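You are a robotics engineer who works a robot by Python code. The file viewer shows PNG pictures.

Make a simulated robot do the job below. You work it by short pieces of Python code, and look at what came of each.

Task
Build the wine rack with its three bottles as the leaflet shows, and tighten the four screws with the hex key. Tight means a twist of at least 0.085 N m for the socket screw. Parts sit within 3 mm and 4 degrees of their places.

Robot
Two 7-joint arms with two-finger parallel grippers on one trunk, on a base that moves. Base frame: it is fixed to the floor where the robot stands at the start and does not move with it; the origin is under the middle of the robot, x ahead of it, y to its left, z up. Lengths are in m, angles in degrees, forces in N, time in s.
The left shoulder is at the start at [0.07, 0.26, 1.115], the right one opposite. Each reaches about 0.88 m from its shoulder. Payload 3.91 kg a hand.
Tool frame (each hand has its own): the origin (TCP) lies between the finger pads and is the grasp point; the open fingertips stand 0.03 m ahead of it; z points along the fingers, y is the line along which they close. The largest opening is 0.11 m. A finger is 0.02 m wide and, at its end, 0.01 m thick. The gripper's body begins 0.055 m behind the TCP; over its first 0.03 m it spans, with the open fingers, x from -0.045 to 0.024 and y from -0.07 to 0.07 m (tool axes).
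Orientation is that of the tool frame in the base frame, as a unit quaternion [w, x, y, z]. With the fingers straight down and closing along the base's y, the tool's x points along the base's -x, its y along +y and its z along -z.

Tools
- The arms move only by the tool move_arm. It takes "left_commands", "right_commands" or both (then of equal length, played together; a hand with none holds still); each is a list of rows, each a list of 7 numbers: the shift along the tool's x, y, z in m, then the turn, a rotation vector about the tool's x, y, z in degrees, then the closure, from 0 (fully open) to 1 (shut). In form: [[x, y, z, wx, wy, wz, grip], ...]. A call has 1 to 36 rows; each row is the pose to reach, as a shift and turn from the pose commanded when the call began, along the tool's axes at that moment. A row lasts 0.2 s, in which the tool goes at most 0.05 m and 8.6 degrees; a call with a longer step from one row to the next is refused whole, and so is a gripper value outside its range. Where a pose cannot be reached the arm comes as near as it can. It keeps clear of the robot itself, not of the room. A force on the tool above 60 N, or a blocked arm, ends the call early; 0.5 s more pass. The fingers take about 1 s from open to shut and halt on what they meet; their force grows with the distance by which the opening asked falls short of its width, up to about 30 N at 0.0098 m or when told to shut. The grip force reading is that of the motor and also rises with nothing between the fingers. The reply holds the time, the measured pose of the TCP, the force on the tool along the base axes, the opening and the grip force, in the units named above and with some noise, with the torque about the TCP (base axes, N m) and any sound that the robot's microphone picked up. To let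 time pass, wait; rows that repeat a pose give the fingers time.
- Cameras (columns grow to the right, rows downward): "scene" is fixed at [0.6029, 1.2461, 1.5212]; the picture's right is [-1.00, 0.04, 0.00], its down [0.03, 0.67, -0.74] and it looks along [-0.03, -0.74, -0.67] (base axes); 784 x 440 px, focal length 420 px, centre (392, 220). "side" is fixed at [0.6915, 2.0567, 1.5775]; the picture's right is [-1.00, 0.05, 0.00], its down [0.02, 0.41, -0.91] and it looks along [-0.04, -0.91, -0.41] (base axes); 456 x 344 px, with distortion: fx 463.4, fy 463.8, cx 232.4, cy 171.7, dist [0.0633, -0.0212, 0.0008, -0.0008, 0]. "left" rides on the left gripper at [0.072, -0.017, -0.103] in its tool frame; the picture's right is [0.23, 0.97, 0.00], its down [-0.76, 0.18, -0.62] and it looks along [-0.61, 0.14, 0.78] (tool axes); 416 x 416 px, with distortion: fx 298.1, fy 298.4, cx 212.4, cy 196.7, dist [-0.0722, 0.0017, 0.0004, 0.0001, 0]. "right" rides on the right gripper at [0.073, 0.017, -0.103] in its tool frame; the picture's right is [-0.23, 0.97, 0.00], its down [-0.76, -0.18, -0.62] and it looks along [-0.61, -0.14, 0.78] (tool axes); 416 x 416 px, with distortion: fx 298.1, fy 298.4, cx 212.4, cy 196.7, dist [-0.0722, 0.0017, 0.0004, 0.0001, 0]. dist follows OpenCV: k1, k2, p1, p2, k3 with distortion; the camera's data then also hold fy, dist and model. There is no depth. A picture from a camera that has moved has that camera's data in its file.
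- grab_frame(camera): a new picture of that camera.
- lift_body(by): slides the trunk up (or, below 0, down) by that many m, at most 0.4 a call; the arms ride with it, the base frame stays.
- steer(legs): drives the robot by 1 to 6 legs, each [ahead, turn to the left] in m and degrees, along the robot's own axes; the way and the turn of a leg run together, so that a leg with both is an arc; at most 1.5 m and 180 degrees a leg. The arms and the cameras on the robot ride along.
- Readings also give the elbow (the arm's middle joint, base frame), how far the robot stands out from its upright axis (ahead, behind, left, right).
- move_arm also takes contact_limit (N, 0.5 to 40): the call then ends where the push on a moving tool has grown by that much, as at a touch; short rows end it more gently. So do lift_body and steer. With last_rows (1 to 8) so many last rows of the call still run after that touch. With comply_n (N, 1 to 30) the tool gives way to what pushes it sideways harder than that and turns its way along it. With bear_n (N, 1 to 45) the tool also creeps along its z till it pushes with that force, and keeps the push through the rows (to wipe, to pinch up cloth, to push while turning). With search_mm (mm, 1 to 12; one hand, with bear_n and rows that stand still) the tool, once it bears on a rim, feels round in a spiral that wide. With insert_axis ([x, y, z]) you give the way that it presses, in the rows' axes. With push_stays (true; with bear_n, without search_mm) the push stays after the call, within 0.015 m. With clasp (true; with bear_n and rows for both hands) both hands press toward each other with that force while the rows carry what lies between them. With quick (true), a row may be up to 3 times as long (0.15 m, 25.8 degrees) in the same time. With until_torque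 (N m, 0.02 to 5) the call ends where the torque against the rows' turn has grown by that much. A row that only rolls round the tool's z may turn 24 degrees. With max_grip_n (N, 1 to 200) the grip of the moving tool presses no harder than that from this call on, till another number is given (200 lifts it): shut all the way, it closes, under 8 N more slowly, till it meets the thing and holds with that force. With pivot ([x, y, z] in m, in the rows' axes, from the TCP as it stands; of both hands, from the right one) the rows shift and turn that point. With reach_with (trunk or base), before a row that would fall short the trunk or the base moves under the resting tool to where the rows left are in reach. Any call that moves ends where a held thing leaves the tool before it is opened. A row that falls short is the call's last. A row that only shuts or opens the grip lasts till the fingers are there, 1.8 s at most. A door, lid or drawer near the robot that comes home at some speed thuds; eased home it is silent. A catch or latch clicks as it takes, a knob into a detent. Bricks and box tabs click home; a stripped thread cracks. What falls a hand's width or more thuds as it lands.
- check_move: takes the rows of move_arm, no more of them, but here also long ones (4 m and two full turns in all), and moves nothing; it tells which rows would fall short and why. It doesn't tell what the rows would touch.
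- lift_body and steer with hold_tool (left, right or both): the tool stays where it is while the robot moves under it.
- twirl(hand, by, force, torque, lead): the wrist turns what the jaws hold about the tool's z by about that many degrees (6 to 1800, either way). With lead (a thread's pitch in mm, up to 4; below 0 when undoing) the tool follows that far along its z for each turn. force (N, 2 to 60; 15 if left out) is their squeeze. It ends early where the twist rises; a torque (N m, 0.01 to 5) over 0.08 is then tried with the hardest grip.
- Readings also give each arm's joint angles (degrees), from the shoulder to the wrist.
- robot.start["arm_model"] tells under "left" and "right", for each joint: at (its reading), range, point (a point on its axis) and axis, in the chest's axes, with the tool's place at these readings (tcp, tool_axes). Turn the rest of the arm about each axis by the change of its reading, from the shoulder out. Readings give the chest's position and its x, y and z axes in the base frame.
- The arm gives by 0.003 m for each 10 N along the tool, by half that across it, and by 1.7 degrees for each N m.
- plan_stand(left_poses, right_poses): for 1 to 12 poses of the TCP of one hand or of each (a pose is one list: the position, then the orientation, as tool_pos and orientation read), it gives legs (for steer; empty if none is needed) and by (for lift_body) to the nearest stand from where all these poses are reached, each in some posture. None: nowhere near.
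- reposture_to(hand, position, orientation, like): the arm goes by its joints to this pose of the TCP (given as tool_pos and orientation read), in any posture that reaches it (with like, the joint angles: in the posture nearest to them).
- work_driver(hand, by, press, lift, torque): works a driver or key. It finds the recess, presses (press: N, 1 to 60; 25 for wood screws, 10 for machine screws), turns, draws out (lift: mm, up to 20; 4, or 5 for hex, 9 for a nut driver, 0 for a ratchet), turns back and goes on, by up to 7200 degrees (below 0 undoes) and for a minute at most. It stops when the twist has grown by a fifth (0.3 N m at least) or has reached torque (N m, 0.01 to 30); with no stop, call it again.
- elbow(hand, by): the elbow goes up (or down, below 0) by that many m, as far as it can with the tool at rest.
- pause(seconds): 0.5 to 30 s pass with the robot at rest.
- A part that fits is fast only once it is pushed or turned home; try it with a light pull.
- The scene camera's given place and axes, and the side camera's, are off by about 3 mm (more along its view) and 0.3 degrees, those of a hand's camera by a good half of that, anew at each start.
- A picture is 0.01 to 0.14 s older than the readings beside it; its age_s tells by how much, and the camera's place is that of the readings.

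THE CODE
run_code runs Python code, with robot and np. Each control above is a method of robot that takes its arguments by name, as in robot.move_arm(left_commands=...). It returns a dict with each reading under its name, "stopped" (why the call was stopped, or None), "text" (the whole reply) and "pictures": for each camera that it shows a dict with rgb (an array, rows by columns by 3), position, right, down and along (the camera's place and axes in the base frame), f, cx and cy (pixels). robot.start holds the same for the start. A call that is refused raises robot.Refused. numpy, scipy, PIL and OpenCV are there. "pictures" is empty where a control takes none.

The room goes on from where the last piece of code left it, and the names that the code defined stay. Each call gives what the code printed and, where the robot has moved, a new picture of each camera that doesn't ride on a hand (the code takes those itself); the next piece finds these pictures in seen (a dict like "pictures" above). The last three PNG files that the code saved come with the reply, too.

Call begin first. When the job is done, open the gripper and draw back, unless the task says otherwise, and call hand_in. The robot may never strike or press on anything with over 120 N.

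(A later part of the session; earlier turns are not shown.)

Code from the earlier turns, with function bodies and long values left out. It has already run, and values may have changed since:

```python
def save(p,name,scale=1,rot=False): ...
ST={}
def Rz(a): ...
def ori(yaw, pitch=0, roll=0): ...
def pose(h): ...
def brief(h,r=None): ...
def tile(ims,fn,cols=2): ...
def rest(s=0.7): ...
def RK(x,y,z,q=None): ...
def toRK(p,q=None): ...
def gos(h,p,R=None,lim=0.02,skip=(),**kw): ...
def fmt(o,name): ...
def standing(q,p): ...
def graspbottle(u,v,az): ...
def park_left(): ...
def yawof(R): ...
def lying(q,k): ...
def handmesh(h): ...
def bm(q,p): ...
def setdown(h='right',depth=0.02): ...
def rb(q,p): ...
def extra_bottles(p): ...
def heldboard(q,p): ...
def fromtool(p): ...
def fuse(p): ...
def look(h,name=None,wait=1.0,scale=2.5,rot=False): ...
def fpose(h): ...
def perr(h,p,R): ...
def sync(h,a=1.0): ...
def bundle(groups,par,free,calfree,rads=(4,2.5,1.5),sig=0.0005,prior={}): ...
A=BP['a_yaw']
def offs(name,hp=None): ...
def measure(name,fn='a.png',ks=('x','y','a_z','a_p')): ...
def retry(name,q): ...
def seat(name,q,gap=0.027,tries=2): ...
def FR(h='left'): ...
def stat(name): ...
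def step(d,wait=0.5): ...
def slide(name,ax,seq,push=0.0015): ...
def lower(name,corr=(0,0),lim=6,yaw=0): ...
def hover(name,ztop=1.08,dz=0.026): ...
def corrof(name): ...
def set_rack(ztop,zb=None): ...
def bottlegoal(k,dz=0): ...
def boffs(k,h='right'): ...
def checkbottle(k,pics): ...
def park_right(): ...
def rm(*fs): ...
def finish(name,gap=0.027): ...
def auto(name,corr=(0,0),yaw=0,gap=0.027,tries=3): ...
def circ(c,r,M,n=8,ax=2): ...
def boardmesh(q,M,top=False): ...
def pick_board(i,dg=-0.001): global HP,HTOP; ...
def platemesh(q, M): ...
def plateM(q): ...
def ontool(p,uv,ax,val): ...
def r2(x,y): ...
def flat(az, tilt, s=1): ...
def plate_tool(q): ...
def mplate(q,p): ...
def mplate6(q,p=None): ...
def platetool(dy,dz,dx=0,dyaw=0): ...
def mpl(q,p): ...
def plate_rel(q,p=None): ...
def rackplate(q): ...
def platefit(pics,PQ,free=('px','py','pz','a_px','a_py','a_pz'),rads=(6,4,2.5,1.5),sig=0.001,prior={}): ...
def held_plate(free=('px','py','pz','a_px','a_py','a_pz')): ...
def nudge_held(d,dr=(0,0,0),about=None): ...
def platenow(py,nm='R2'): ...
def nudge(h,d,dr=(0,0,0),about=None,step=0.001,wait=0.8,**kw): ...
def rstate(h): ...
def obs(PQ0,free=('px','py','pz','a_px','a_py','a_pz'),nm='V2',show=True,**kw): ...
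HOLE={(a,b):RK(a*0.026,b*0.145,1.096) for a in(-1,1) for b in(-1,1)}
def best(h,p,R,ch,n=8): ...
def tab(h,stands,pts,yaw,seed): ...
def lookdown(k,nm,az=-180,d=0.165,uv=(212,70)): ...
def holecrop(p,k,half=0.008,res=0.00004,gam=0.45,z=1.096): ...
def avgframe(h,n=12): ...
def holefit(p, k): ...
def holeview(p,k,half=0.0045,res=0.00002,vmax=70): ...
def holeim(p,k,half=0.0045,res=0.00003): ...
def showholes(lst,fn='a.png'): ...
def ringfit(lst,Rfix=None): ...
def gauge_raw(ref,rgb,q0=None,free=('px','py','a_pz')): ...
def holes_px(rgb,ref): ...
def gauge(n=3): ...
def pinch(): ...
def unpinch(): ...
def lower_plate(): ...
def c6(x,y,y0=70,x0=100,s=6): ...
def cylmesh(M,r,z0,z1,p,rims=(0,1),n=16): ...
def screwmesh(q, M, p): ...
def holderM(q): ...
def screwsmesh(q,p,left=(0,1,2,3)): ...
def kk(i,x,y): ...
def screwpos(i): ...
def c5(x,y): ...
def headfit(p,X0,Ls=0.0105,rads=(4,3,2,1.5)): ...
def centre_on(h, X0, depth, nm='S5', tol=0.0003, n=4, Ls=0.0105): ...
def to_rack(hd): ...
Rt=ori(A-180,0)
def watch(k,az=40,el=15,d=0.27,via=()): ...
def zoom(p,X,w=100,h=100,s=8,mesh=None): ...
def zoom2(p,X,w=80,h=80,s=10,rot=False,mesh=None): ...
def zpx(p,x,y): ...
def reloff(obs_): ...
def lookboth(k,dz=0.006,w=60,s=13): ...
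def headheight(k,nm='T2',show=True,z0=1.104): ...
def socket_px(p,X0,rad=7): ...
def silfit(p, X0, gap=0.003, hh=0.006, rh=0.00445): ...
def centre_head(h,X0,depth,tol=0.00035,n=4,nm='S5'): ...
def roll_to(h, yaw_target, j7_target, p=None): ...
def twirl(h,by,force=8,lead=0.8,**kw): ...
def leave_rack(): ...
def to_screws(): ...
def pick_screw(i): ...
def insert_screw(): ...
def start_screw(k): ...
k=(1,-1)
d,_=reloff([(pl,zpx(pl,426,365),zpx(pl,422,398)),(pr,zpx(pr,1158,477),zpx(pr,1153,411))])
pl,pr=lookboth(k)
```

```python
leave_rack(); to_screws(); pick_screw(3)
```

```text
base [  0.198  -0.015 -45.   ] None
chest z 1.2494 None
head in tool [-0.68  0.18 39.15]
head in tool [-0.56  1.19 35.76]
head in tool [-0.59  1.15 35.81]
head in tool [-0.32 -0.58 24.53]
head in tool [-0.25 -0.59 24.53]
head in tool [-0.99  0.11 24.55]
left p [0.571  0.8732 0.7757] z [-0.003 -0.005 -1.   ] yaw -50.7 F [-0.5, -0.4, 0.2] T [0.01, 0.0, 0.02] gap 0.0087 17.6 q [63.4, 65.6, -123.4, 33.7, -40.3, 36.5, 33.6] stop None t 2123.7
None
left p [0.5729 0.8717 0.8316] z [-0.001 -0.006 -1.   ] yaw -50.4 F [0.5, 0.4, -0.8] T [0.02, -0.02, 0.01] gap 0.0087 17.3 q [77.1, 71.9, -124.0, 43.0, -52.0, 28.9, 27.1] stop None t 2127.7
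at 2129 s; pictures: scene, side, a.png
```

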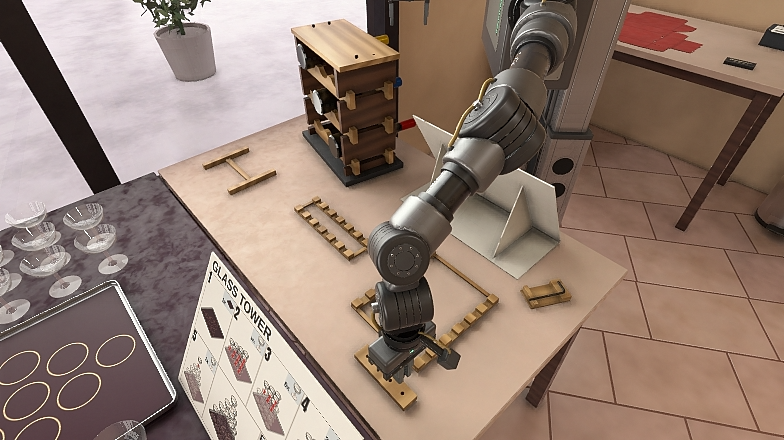

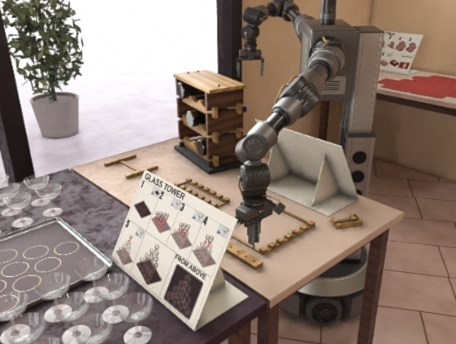

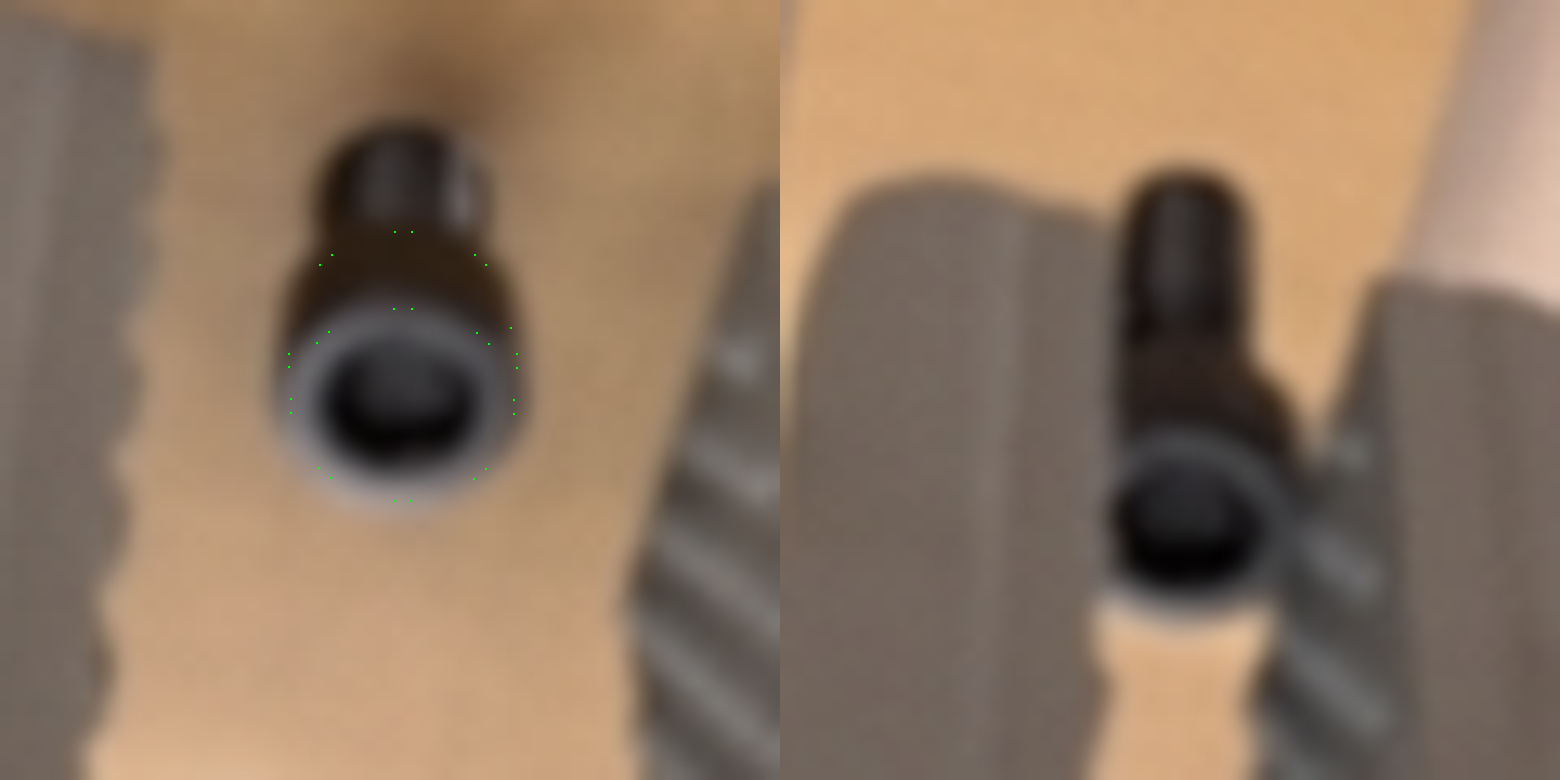

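```python
to_rack(-60)
k=(-1,1)
gos('left',HOLE[k]+[0,0,0.06],Rt,via=[(RK(0.15,0.15,1.19),Rt),(HOLE[k]+[0,0,0.08],Rt)],quiet=True,lim=0.01,step=0.025); rest(); brief('left')
watch(k,az=40,via=[(RK(-0.28,-0.12,1.21),ori(A+45,0))])
pl,pr=lookboth(k,dz=0.012)
```

```text
chest z 1.4247 None
base [  0.198  -0.016 -59.9  ] None
left p [0.755  0.3786 1.1855] z [ 0.007  0.005 -1.   ] yaw -135.1 F [0.1, 0.2, 0.8] T [0.01, 0.02, 0.01] gap 0.0086 16.8 q [116.3, 60.0, -123.6, 107.7, -76.3, 8.6, 20.2] stop None t 2138.8
left p [0.6084 0.1126 1.1592] z [-0.001 -0.002 -1.   ] yaw -151.5 F [0.2, -1.2, 0.1] T [-0.01, 0.02, -0.06] gap 0.0086 16.4 q [104.1, 22.1, -110.5, 125.0, -70.1, 2.3, 59.6] stop None t 2143.3
right p [ 0.5584 -0.0083  1.1914] z [ 0.295  0.793 -0.534] yaw 76.6 F [-0.1, 0.0, -0.8] T [-0.01, 0.0, -0.01] gap 0.1098 0.2 q [84.7, 31.1, -106.1, 122.4, -17.9, -7.7, 65.5] stop None t 2147.8
tcp [ -26.9  143.4 1161.6] F [-0.1 -0.5  0.2] T [ 0.02 -0.01 -0.02] gap 0.0086
at 2148 s; pictures: scene, side, a.png
```

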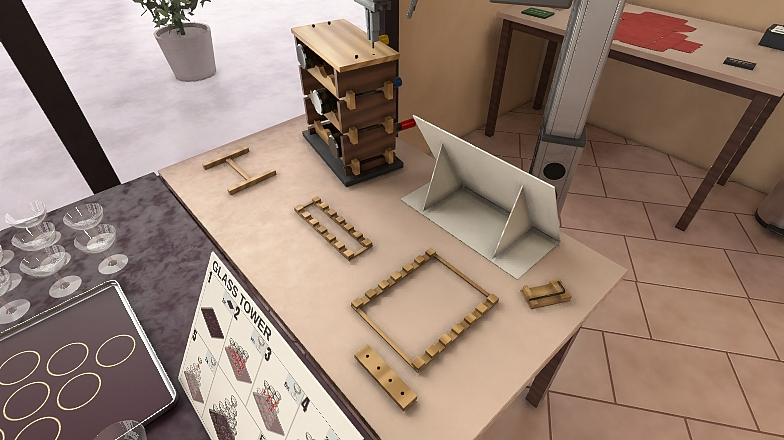

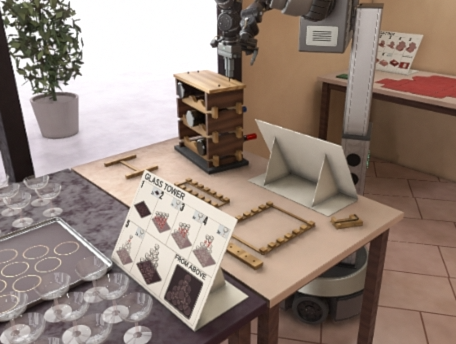

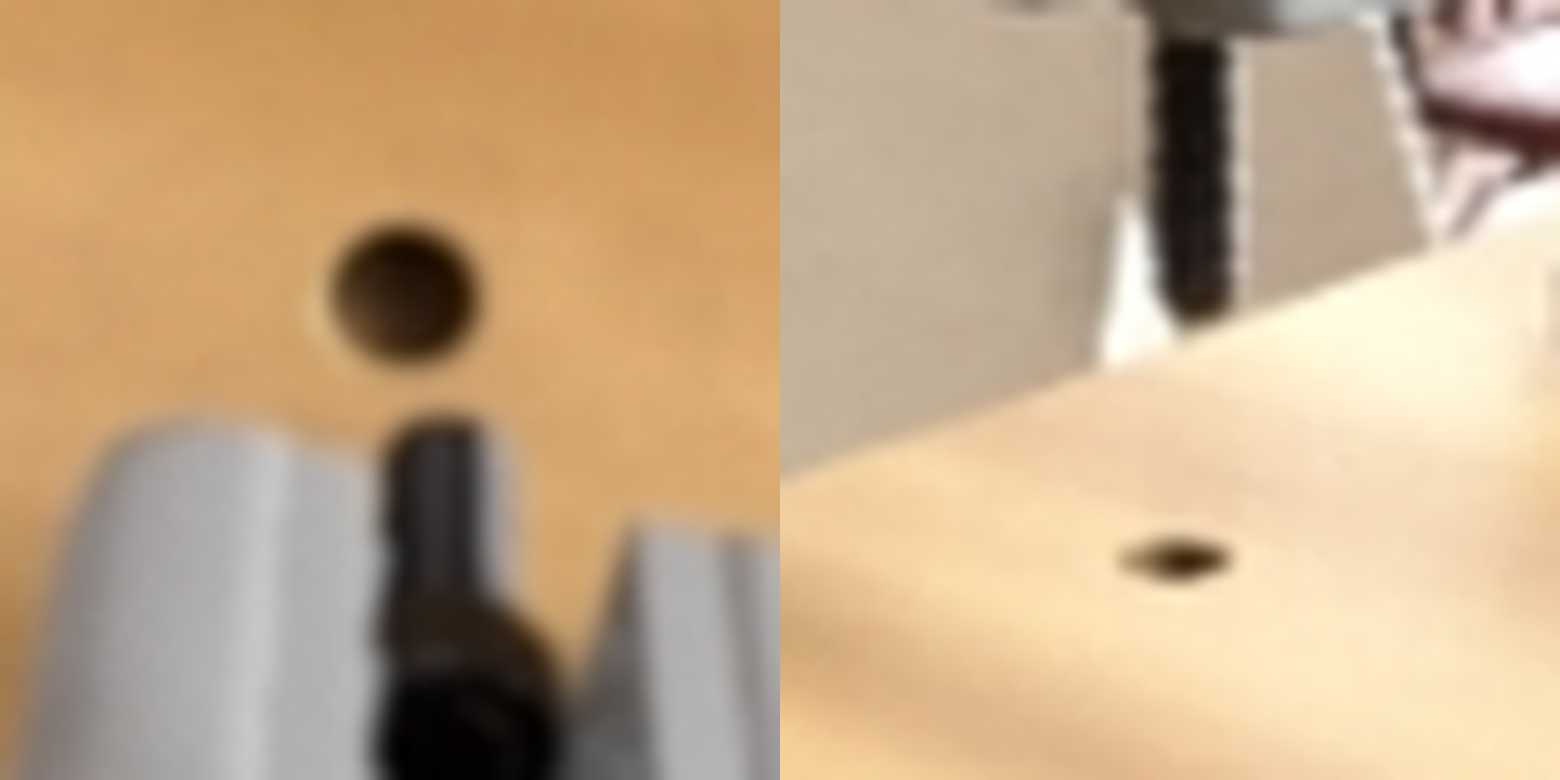

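```python
d,_=reloff([(pl,zpx(pl,405,296),zpx(pl,449,463)),(pr,zpx(pr,1176,560),zpx(pr,1195,317))]); print(d,_)
nudge('left',[-d[0]/1000*0.8,-d[1]/1000*0.8,-0.008],step=0.002,wait=0); nudge('left',[0,0,-(d[2]-11.0)/1000],step=0.001)
pl,pr=lookboth(k)
```

```text
[-0.19 -2.01 15.86] [-0.13  0.06 -0.2  -0.04]
tcp [ -27.5  147.8 1146.1] F [ 0.1 -0.9  2. ] T [-0.03  0.03 -0.01] gap 0.0086
at 2153 s; pictures: scene, side, a.png
```

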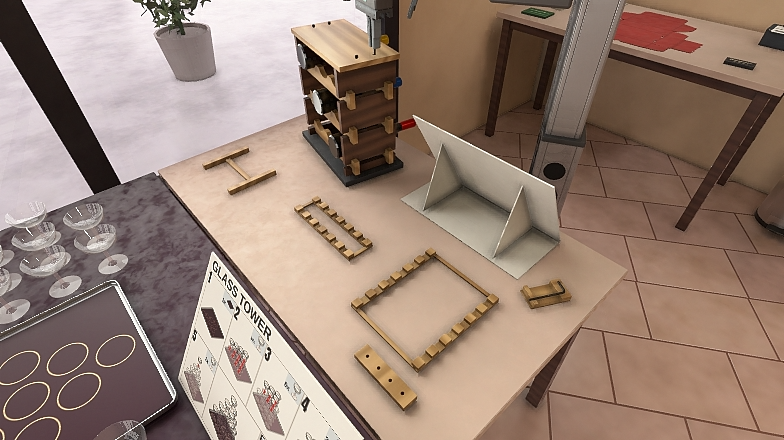

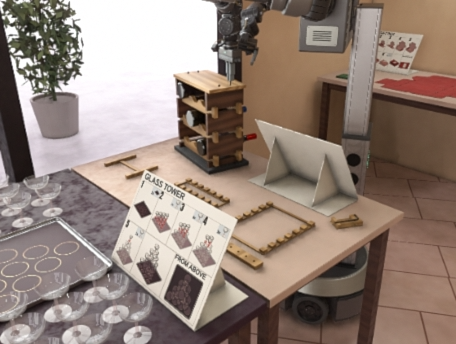

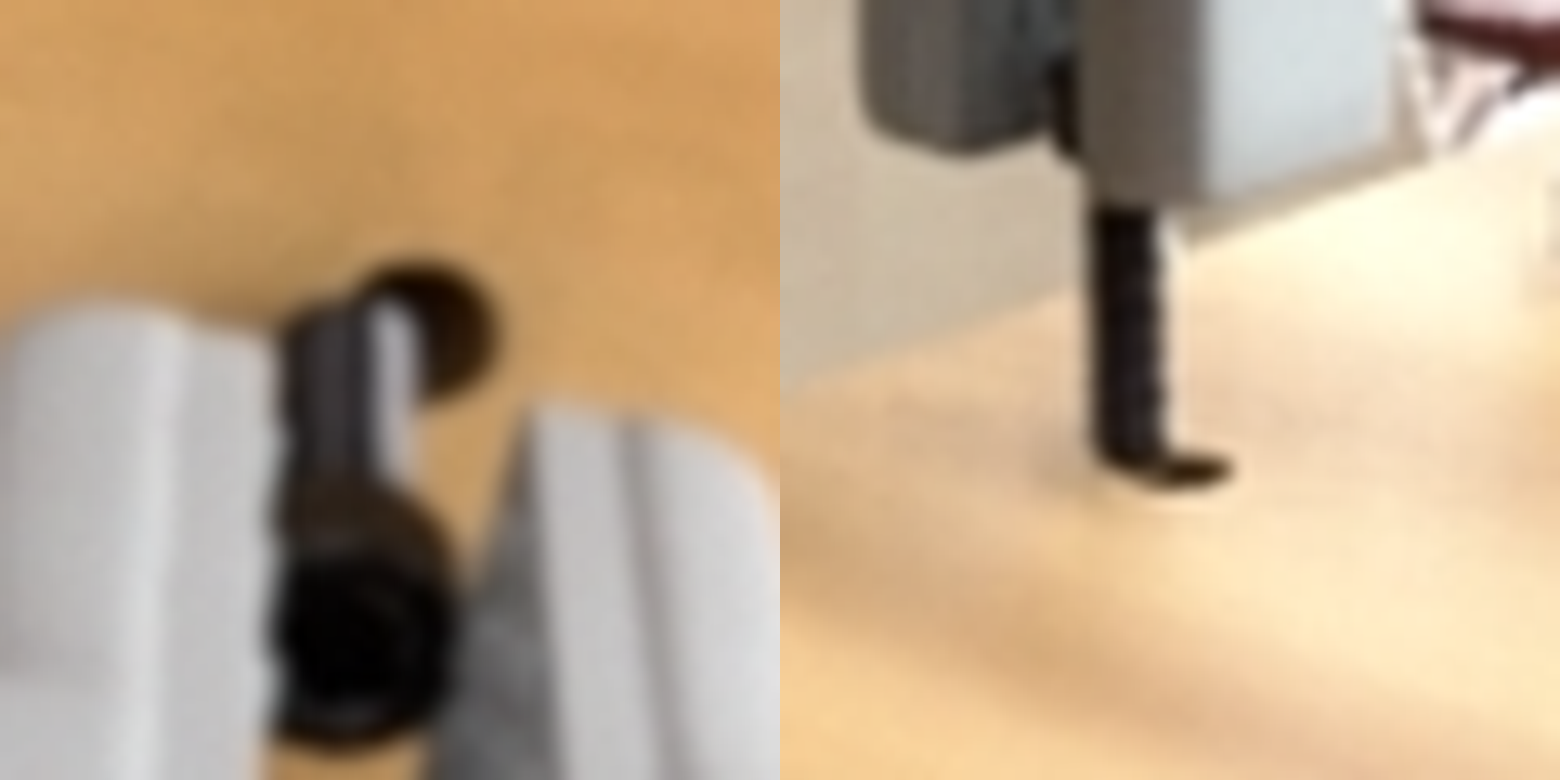

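```python
d,_=reloff([(pl,zpx(pl,423,333),zpx(pl,349,345)),(pr,zpx(pr,1178,470),zpx(pr,1130,458))]); print(d,_)
nudge('left',[0,0,0.003],step=0.001); nudge('left',[-d[0]/1000*0.8,-d[1]/1000*0.8,0],step=0.0007)
pl,pr=lookboth(k)
```

```text
[-1.13  3.06  0.37] [-0.03  0.01 -0.05 -0.01]
tcp [ -27.5  146.3 1147.4] F [-0.1  0.  -0.8] T [0.01 0.02 0.02] gap 0.0086
at 2157 s; pictures: scene, side, a.png
```

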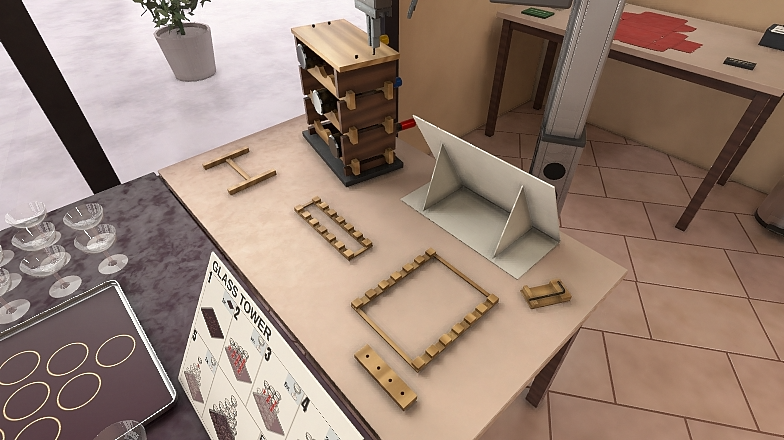

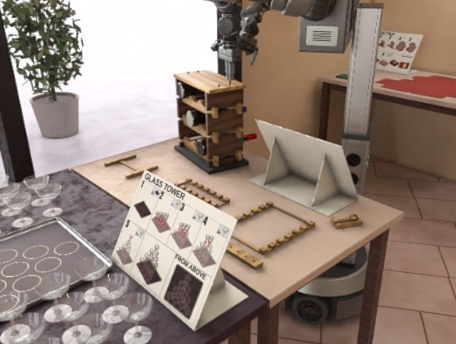

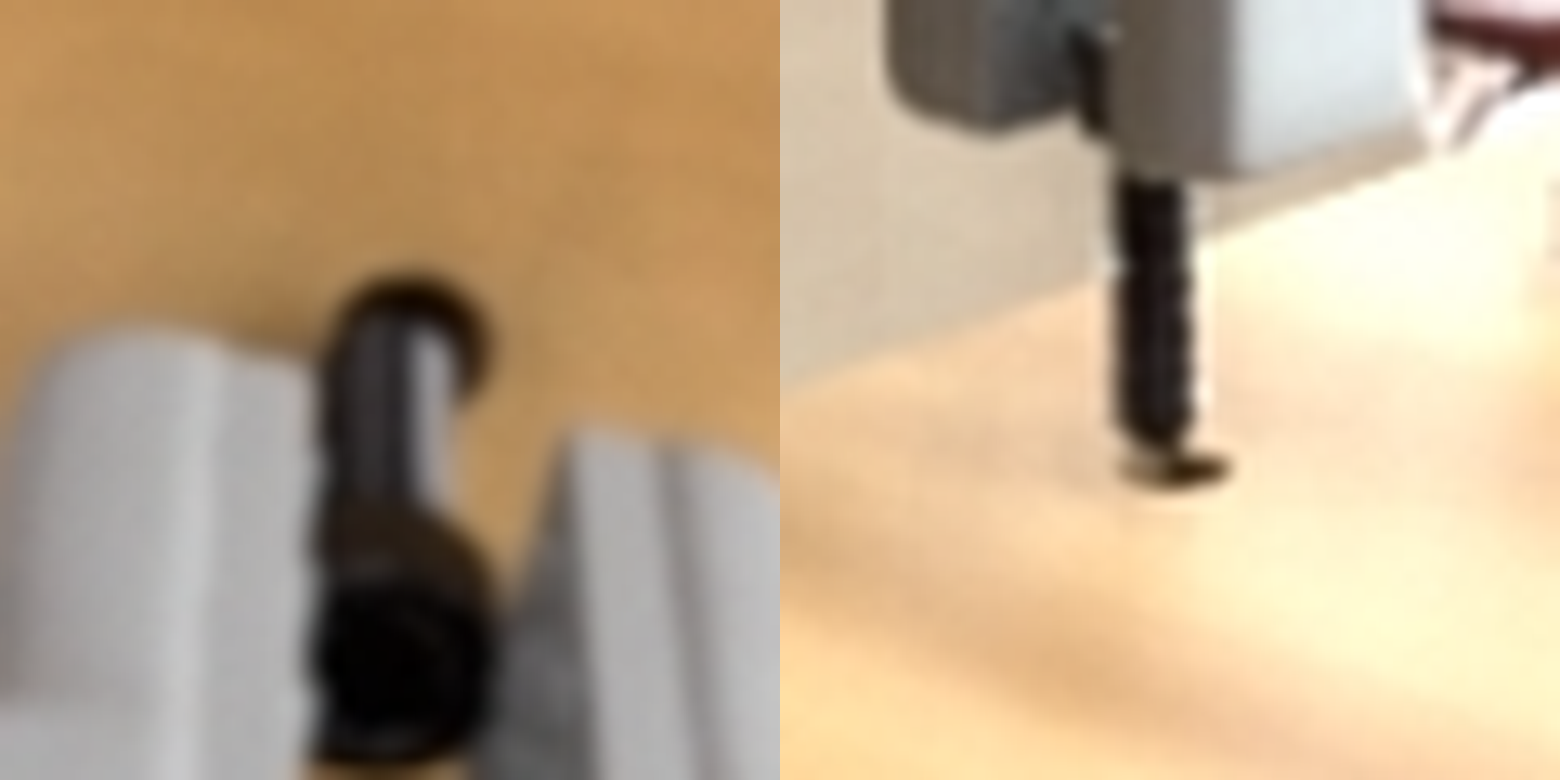

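```python
d,_=reloff([(pl,zpx(pl,414,344),zpx(pl,388,364)),(pr,zpx(pr,1176,470),zpx(pr,1156,440))]); print(d,_)
nudge('left',[-d[0]/1000*0.8,-d[1]/1000*0.8,0],step=0.0005)
pl,pr=lookboth(k)
```

```text
[-0.4   1.15  1.73] [-0.11  0.05 -0.18 -0.03]
tcp [ -26.5  143.5 1147.4] F [ 0.7 -0.4  0.3] T [ 0.02 -0.02 -0.03] gap 0.0086
at 2159 s; pictures: scene, side, a.png
```

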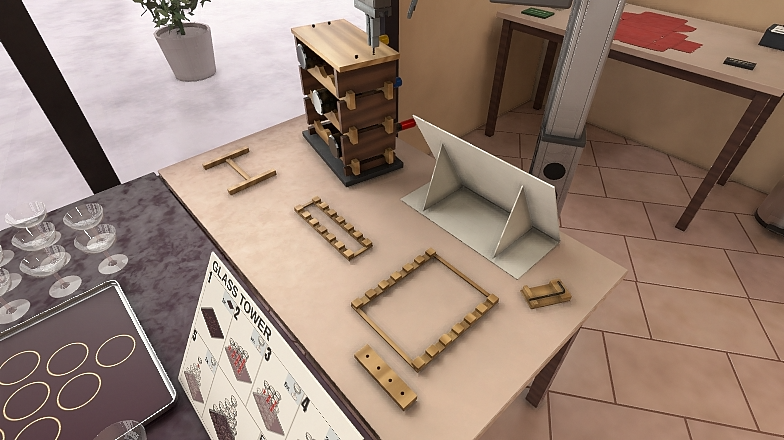

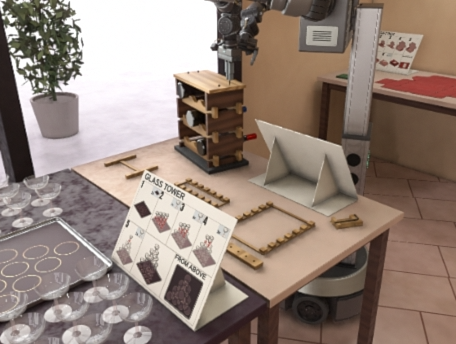

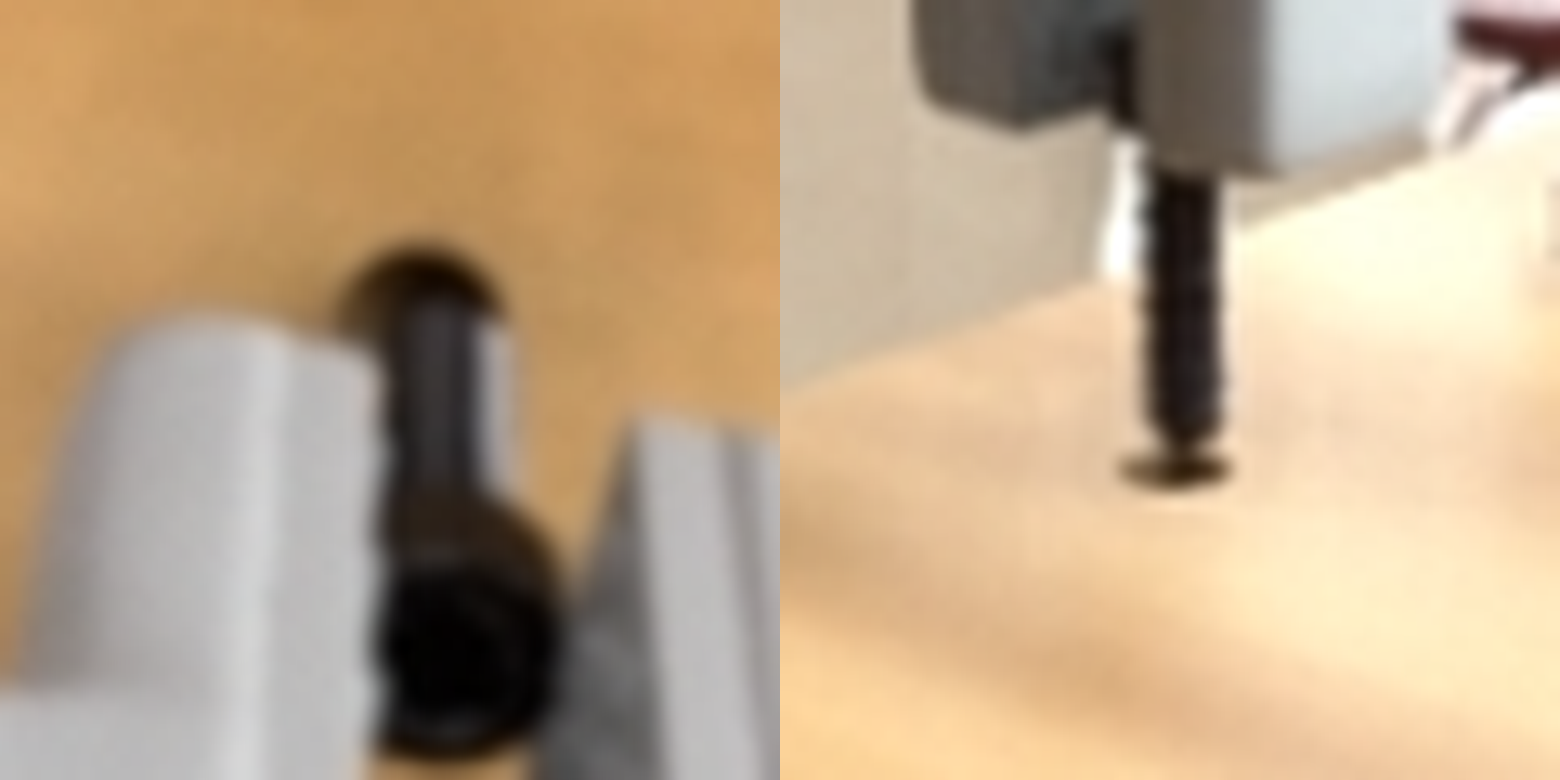

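```python
d,_=reloff([(pl,zpx(pl,422,316),zpx(pl,449,351)),(pr,zpx(pr,1176,470),zpx(pr,1184,437))]); print(d,_)
nudge('left',[-d[0]/1000*0.5,-d[1]/1000*0.5,0],step=0.0003)
pl,pr=lookboth(k)
```

```text
[-0.27 -1.17  2.39] [-0.16  0.07 -0.25 -0.05]
tcp [ -26.9  145.5 1147.1] F [-0.5 -0.1  0. ] T [ 0.02  0.01 -0.03] gap 0.0086
at 2161 s; pictures: scene, side, a.png
```

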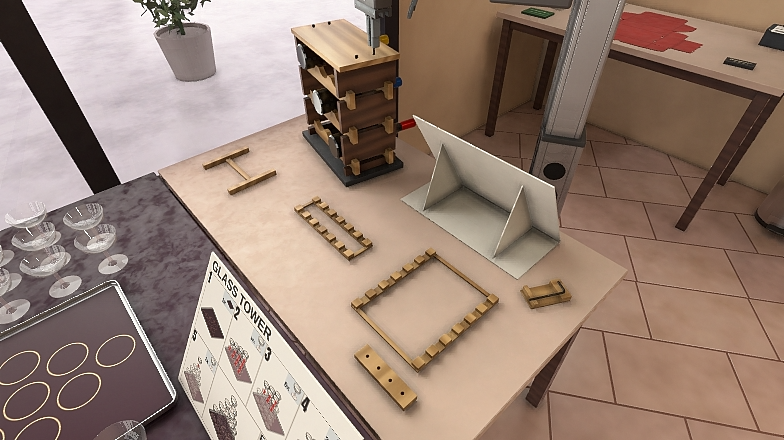

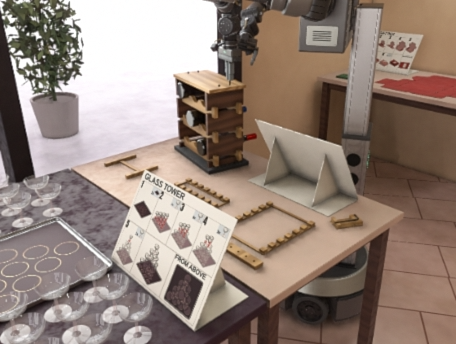

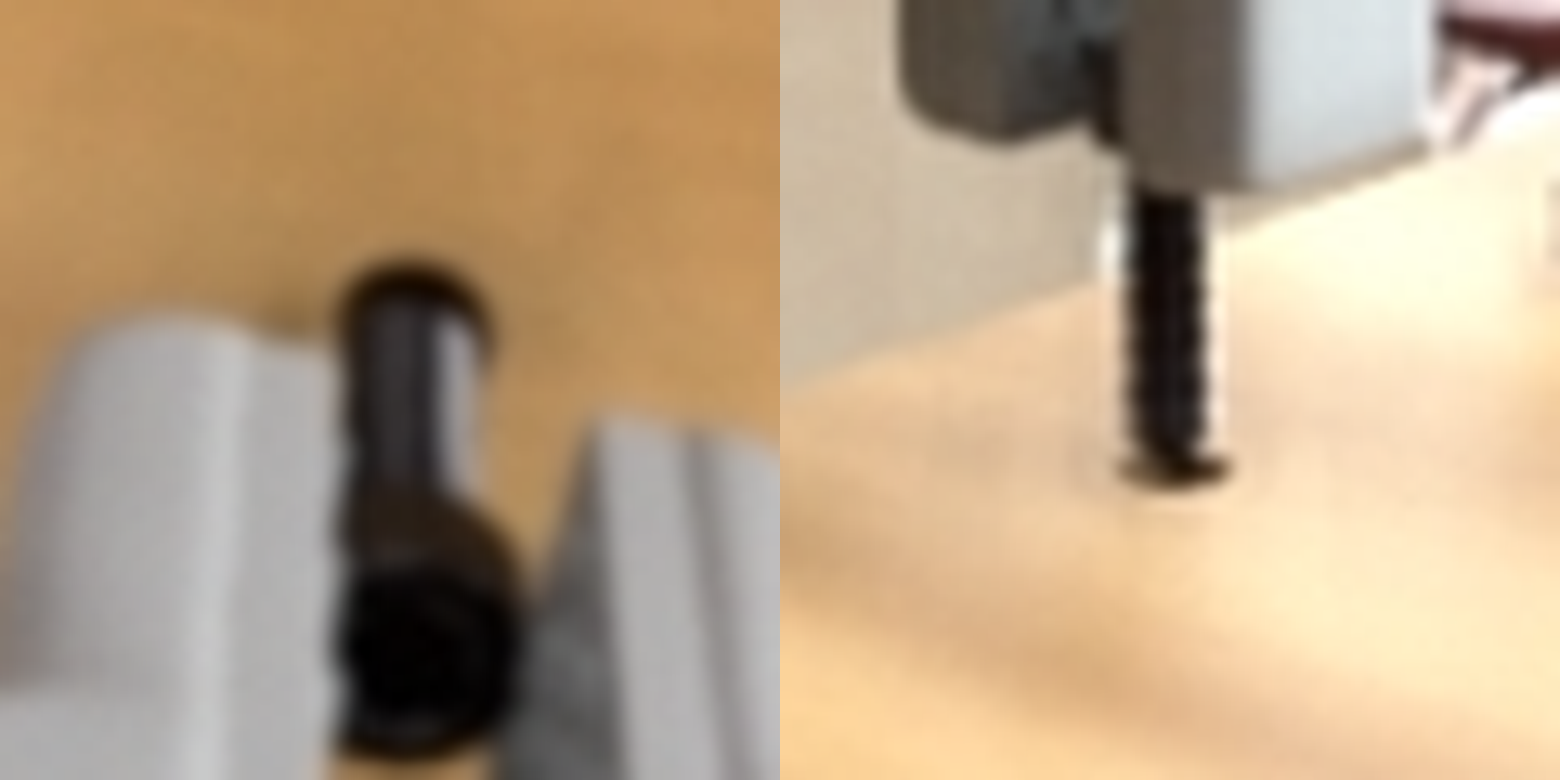

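```python
insert_screw(); pl,pr=lookboth(k)
```

```text
None [-0.0261  0.1447  1.1398] (array([-0.1672,  0.3194,  0.5   ]), array([ 0.024 ,  0.0439, -0.01  ]))
left p [0.6072 0.1137 1.1311] z [-0.003 -0.003 -1.   ] yaw -151.5 F [0.4, 0.4, -0.7] T [0.0, 0.01, 0.0] gap 0.0086 17.0 q [100.3, 21.5, -113.2, 123.3, -68.4, -2.3, 58.1] stop stopped in row 16 (left hand): the force on the tool changed by as much as was asked; the commanded pose now lies on the row's line, as far along as the tool got t 2167.0
stopped in row 16 (left hand): the force on the tool changed by as much as was asked; the commanded pose now lies on the row's line, as far along as the tool got [-0.026   0.1435  1.1336] (array([-0.048 , -0.0877, -0.6   ]), array([ 0.0439, -0.024 , -0.02  ]))
tcp [ -26.5  143.7 1133.9] F [0.2 0.2 0.5] T [0.01 0.02 0.  ] gap 0.0086
at 2168 s; pictures: scene, side, a.png
```

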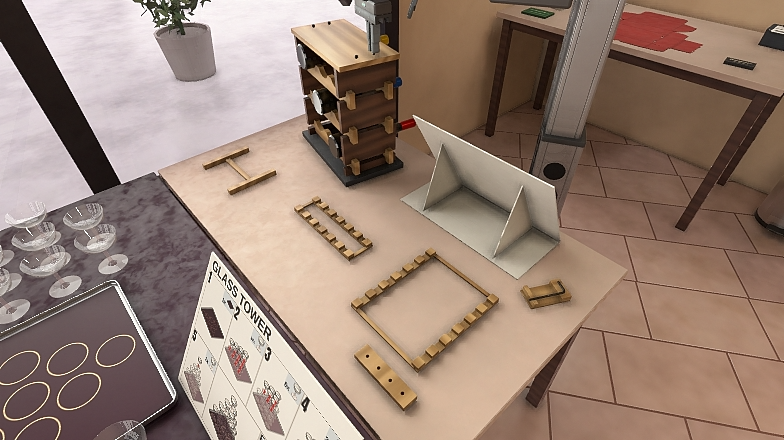

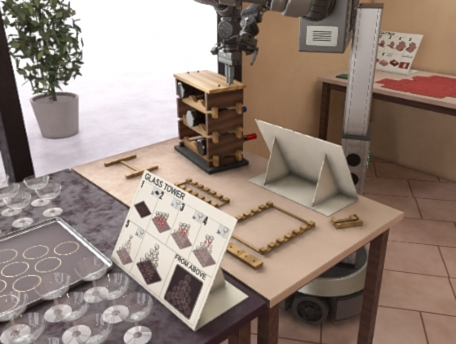

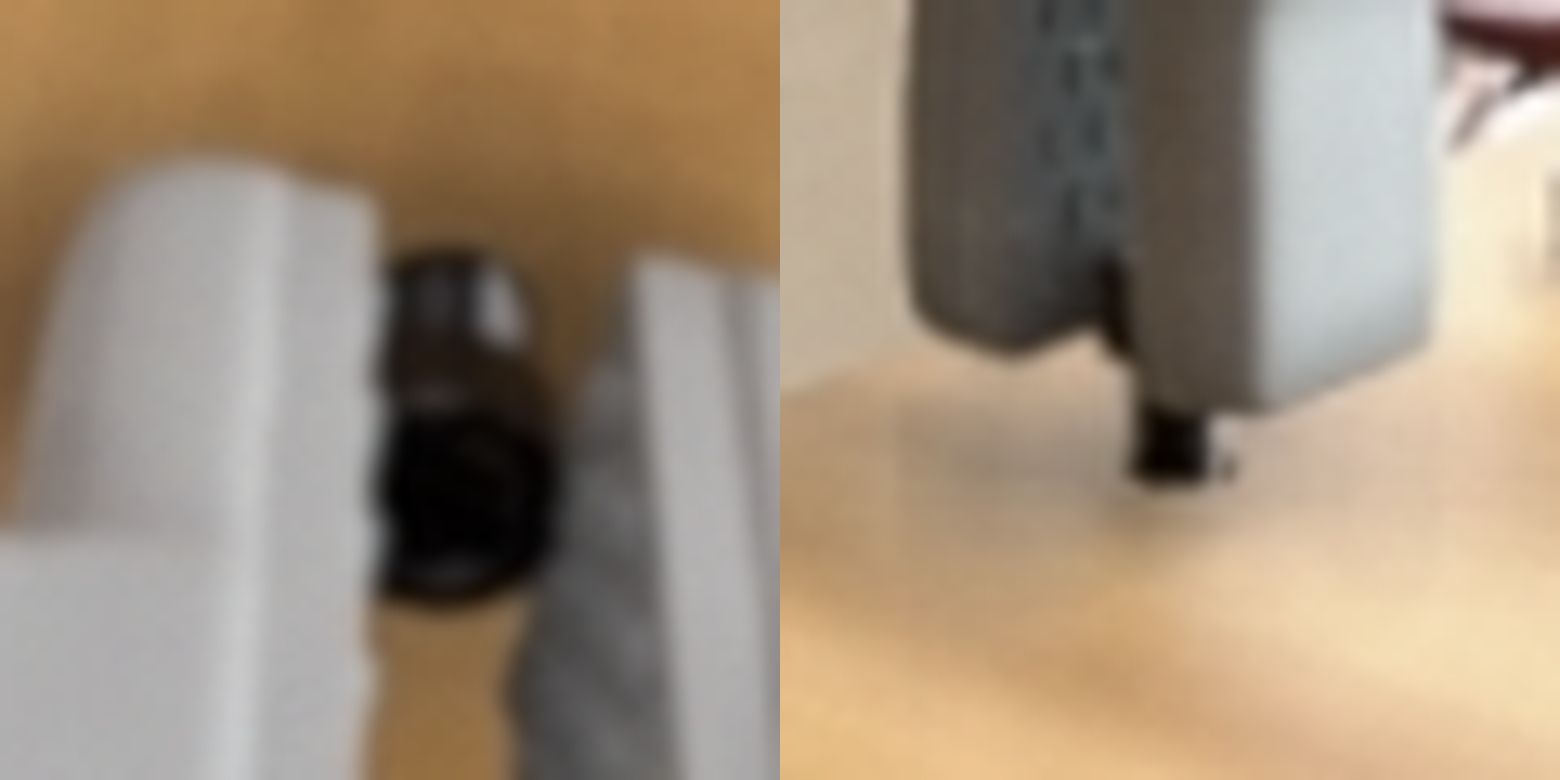

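```python
sync('left')
for i in range(8):
    nudge('left',[0,0,-0.0007],wait=0.6); F=Rz(A).T@ST['left_contact_force']; print(toRK(pose('left')[0]).round(4),F.round(1))
    if F[2]>2 or pose('left')[0][2]<1.1285: break
pl,pr=lookboth(k)
```

```text
[-0.0264  0.1437  1.1336] [ 0.2 -0.5  0.3]
[-0.026   0.1448  1.1326] [0.  0.1 0.2]
[-0.0266  0.1447  1.1321] [ 1.1 -0.7 -0.4]
[-0.0261  0.1451  1.1316] [0.4 0.  0.1]
[-0.026   0.1452  1.1316] [-0.2  0.5 -0.5]
[-0.026   0.1451  1.1312] [0.  0.4 2.3]
tcp [ -26.4  144.5 1131.3] F [ 1.  -0.1  2.7] T [-0.01 -0.03  0.  ] gap 0.0086
at 2174 s; pictures: scene, side, a.png
```

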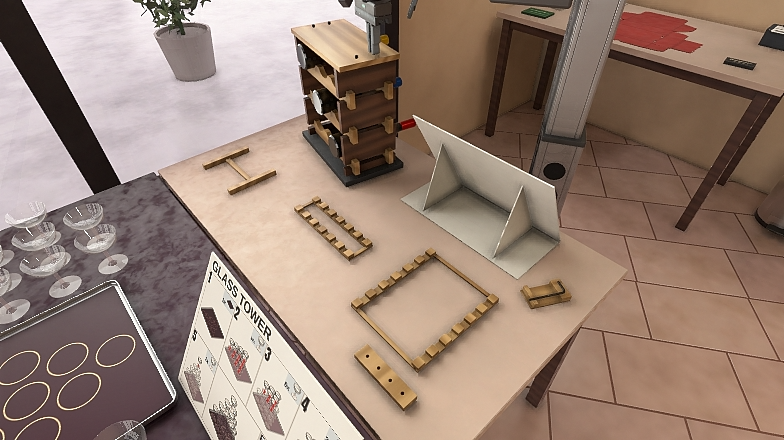

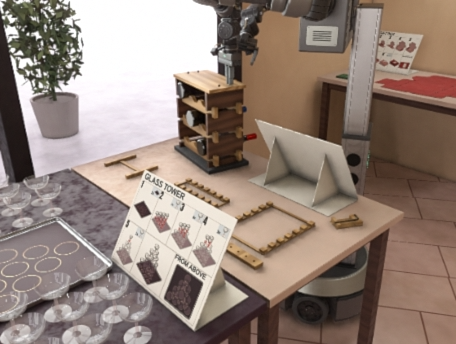

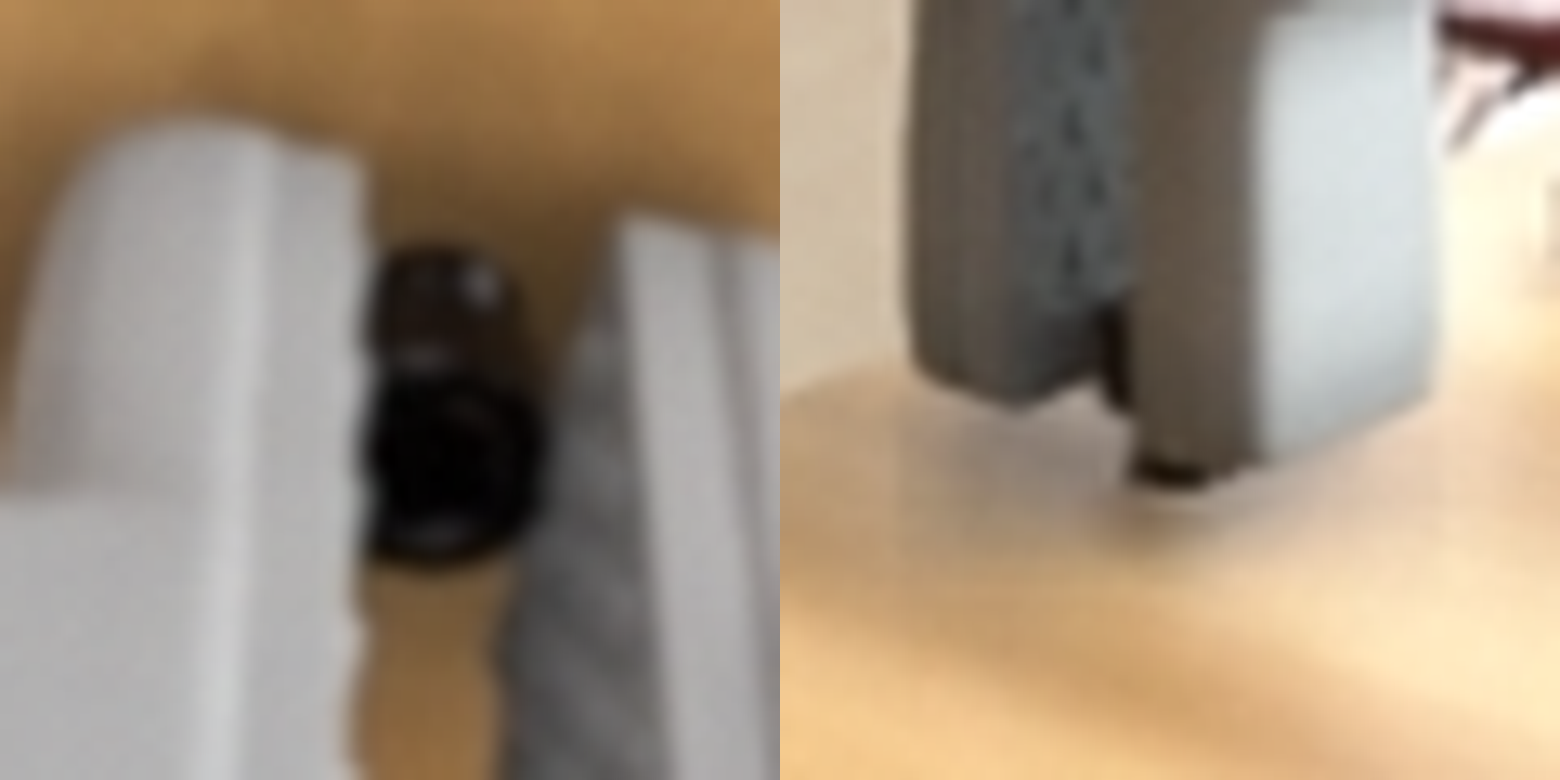

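```python
twirl('left',360,force=10)
nudge('left',[0,0,1.1302-pose('left')[0][2]],wait=0.5)
twirl('left',720)
nudge('left',[0,0,0.022],step=0.004)
pr=headheight(k,'T4',show=False); pl=look('left','T0',scale=0,wait=0)
tile([zoom2(pl,HOLE[k]+[0,0,0.004],60,60,13),zoom2(pr,HOLE[k]+[0,0,0.004],30,30,26,True)],'a.png'); save(pr,'b.png',2,True)
```

```text
fingers rolled: 360.0 | strokes: 3 | stopped: None
left p [0.6089 0.1143 1.1335] z [ 0.007 -0.002 -1.   ] yaw 28.3 F [-0.4, 0.1, 0.1] T [-0.01, 0.0, 0.02] gap 0.0161 0.0 q [92.6, 23.6, -101.5, 122.9, -80.0, -4.1, -122.6] stop None t 2192.9
fingers rolled: 720.0 | strokes: 5 | stopped: None
left p [0.6086 0.1135 1.1307] z [-0.004 -0.007 -1.   ] yaw 27.9 F [-0.3, -0.5, -0.2] T [-0.01, -0.02, 0.03] gap 0.0163 0.1 q [90.2, 24.3, -97.8, 122.5, -82.9, -3.9, -124.0] stop None t 2237.7
at 2241 s; pictures: scene, side, a.png, b.png
```

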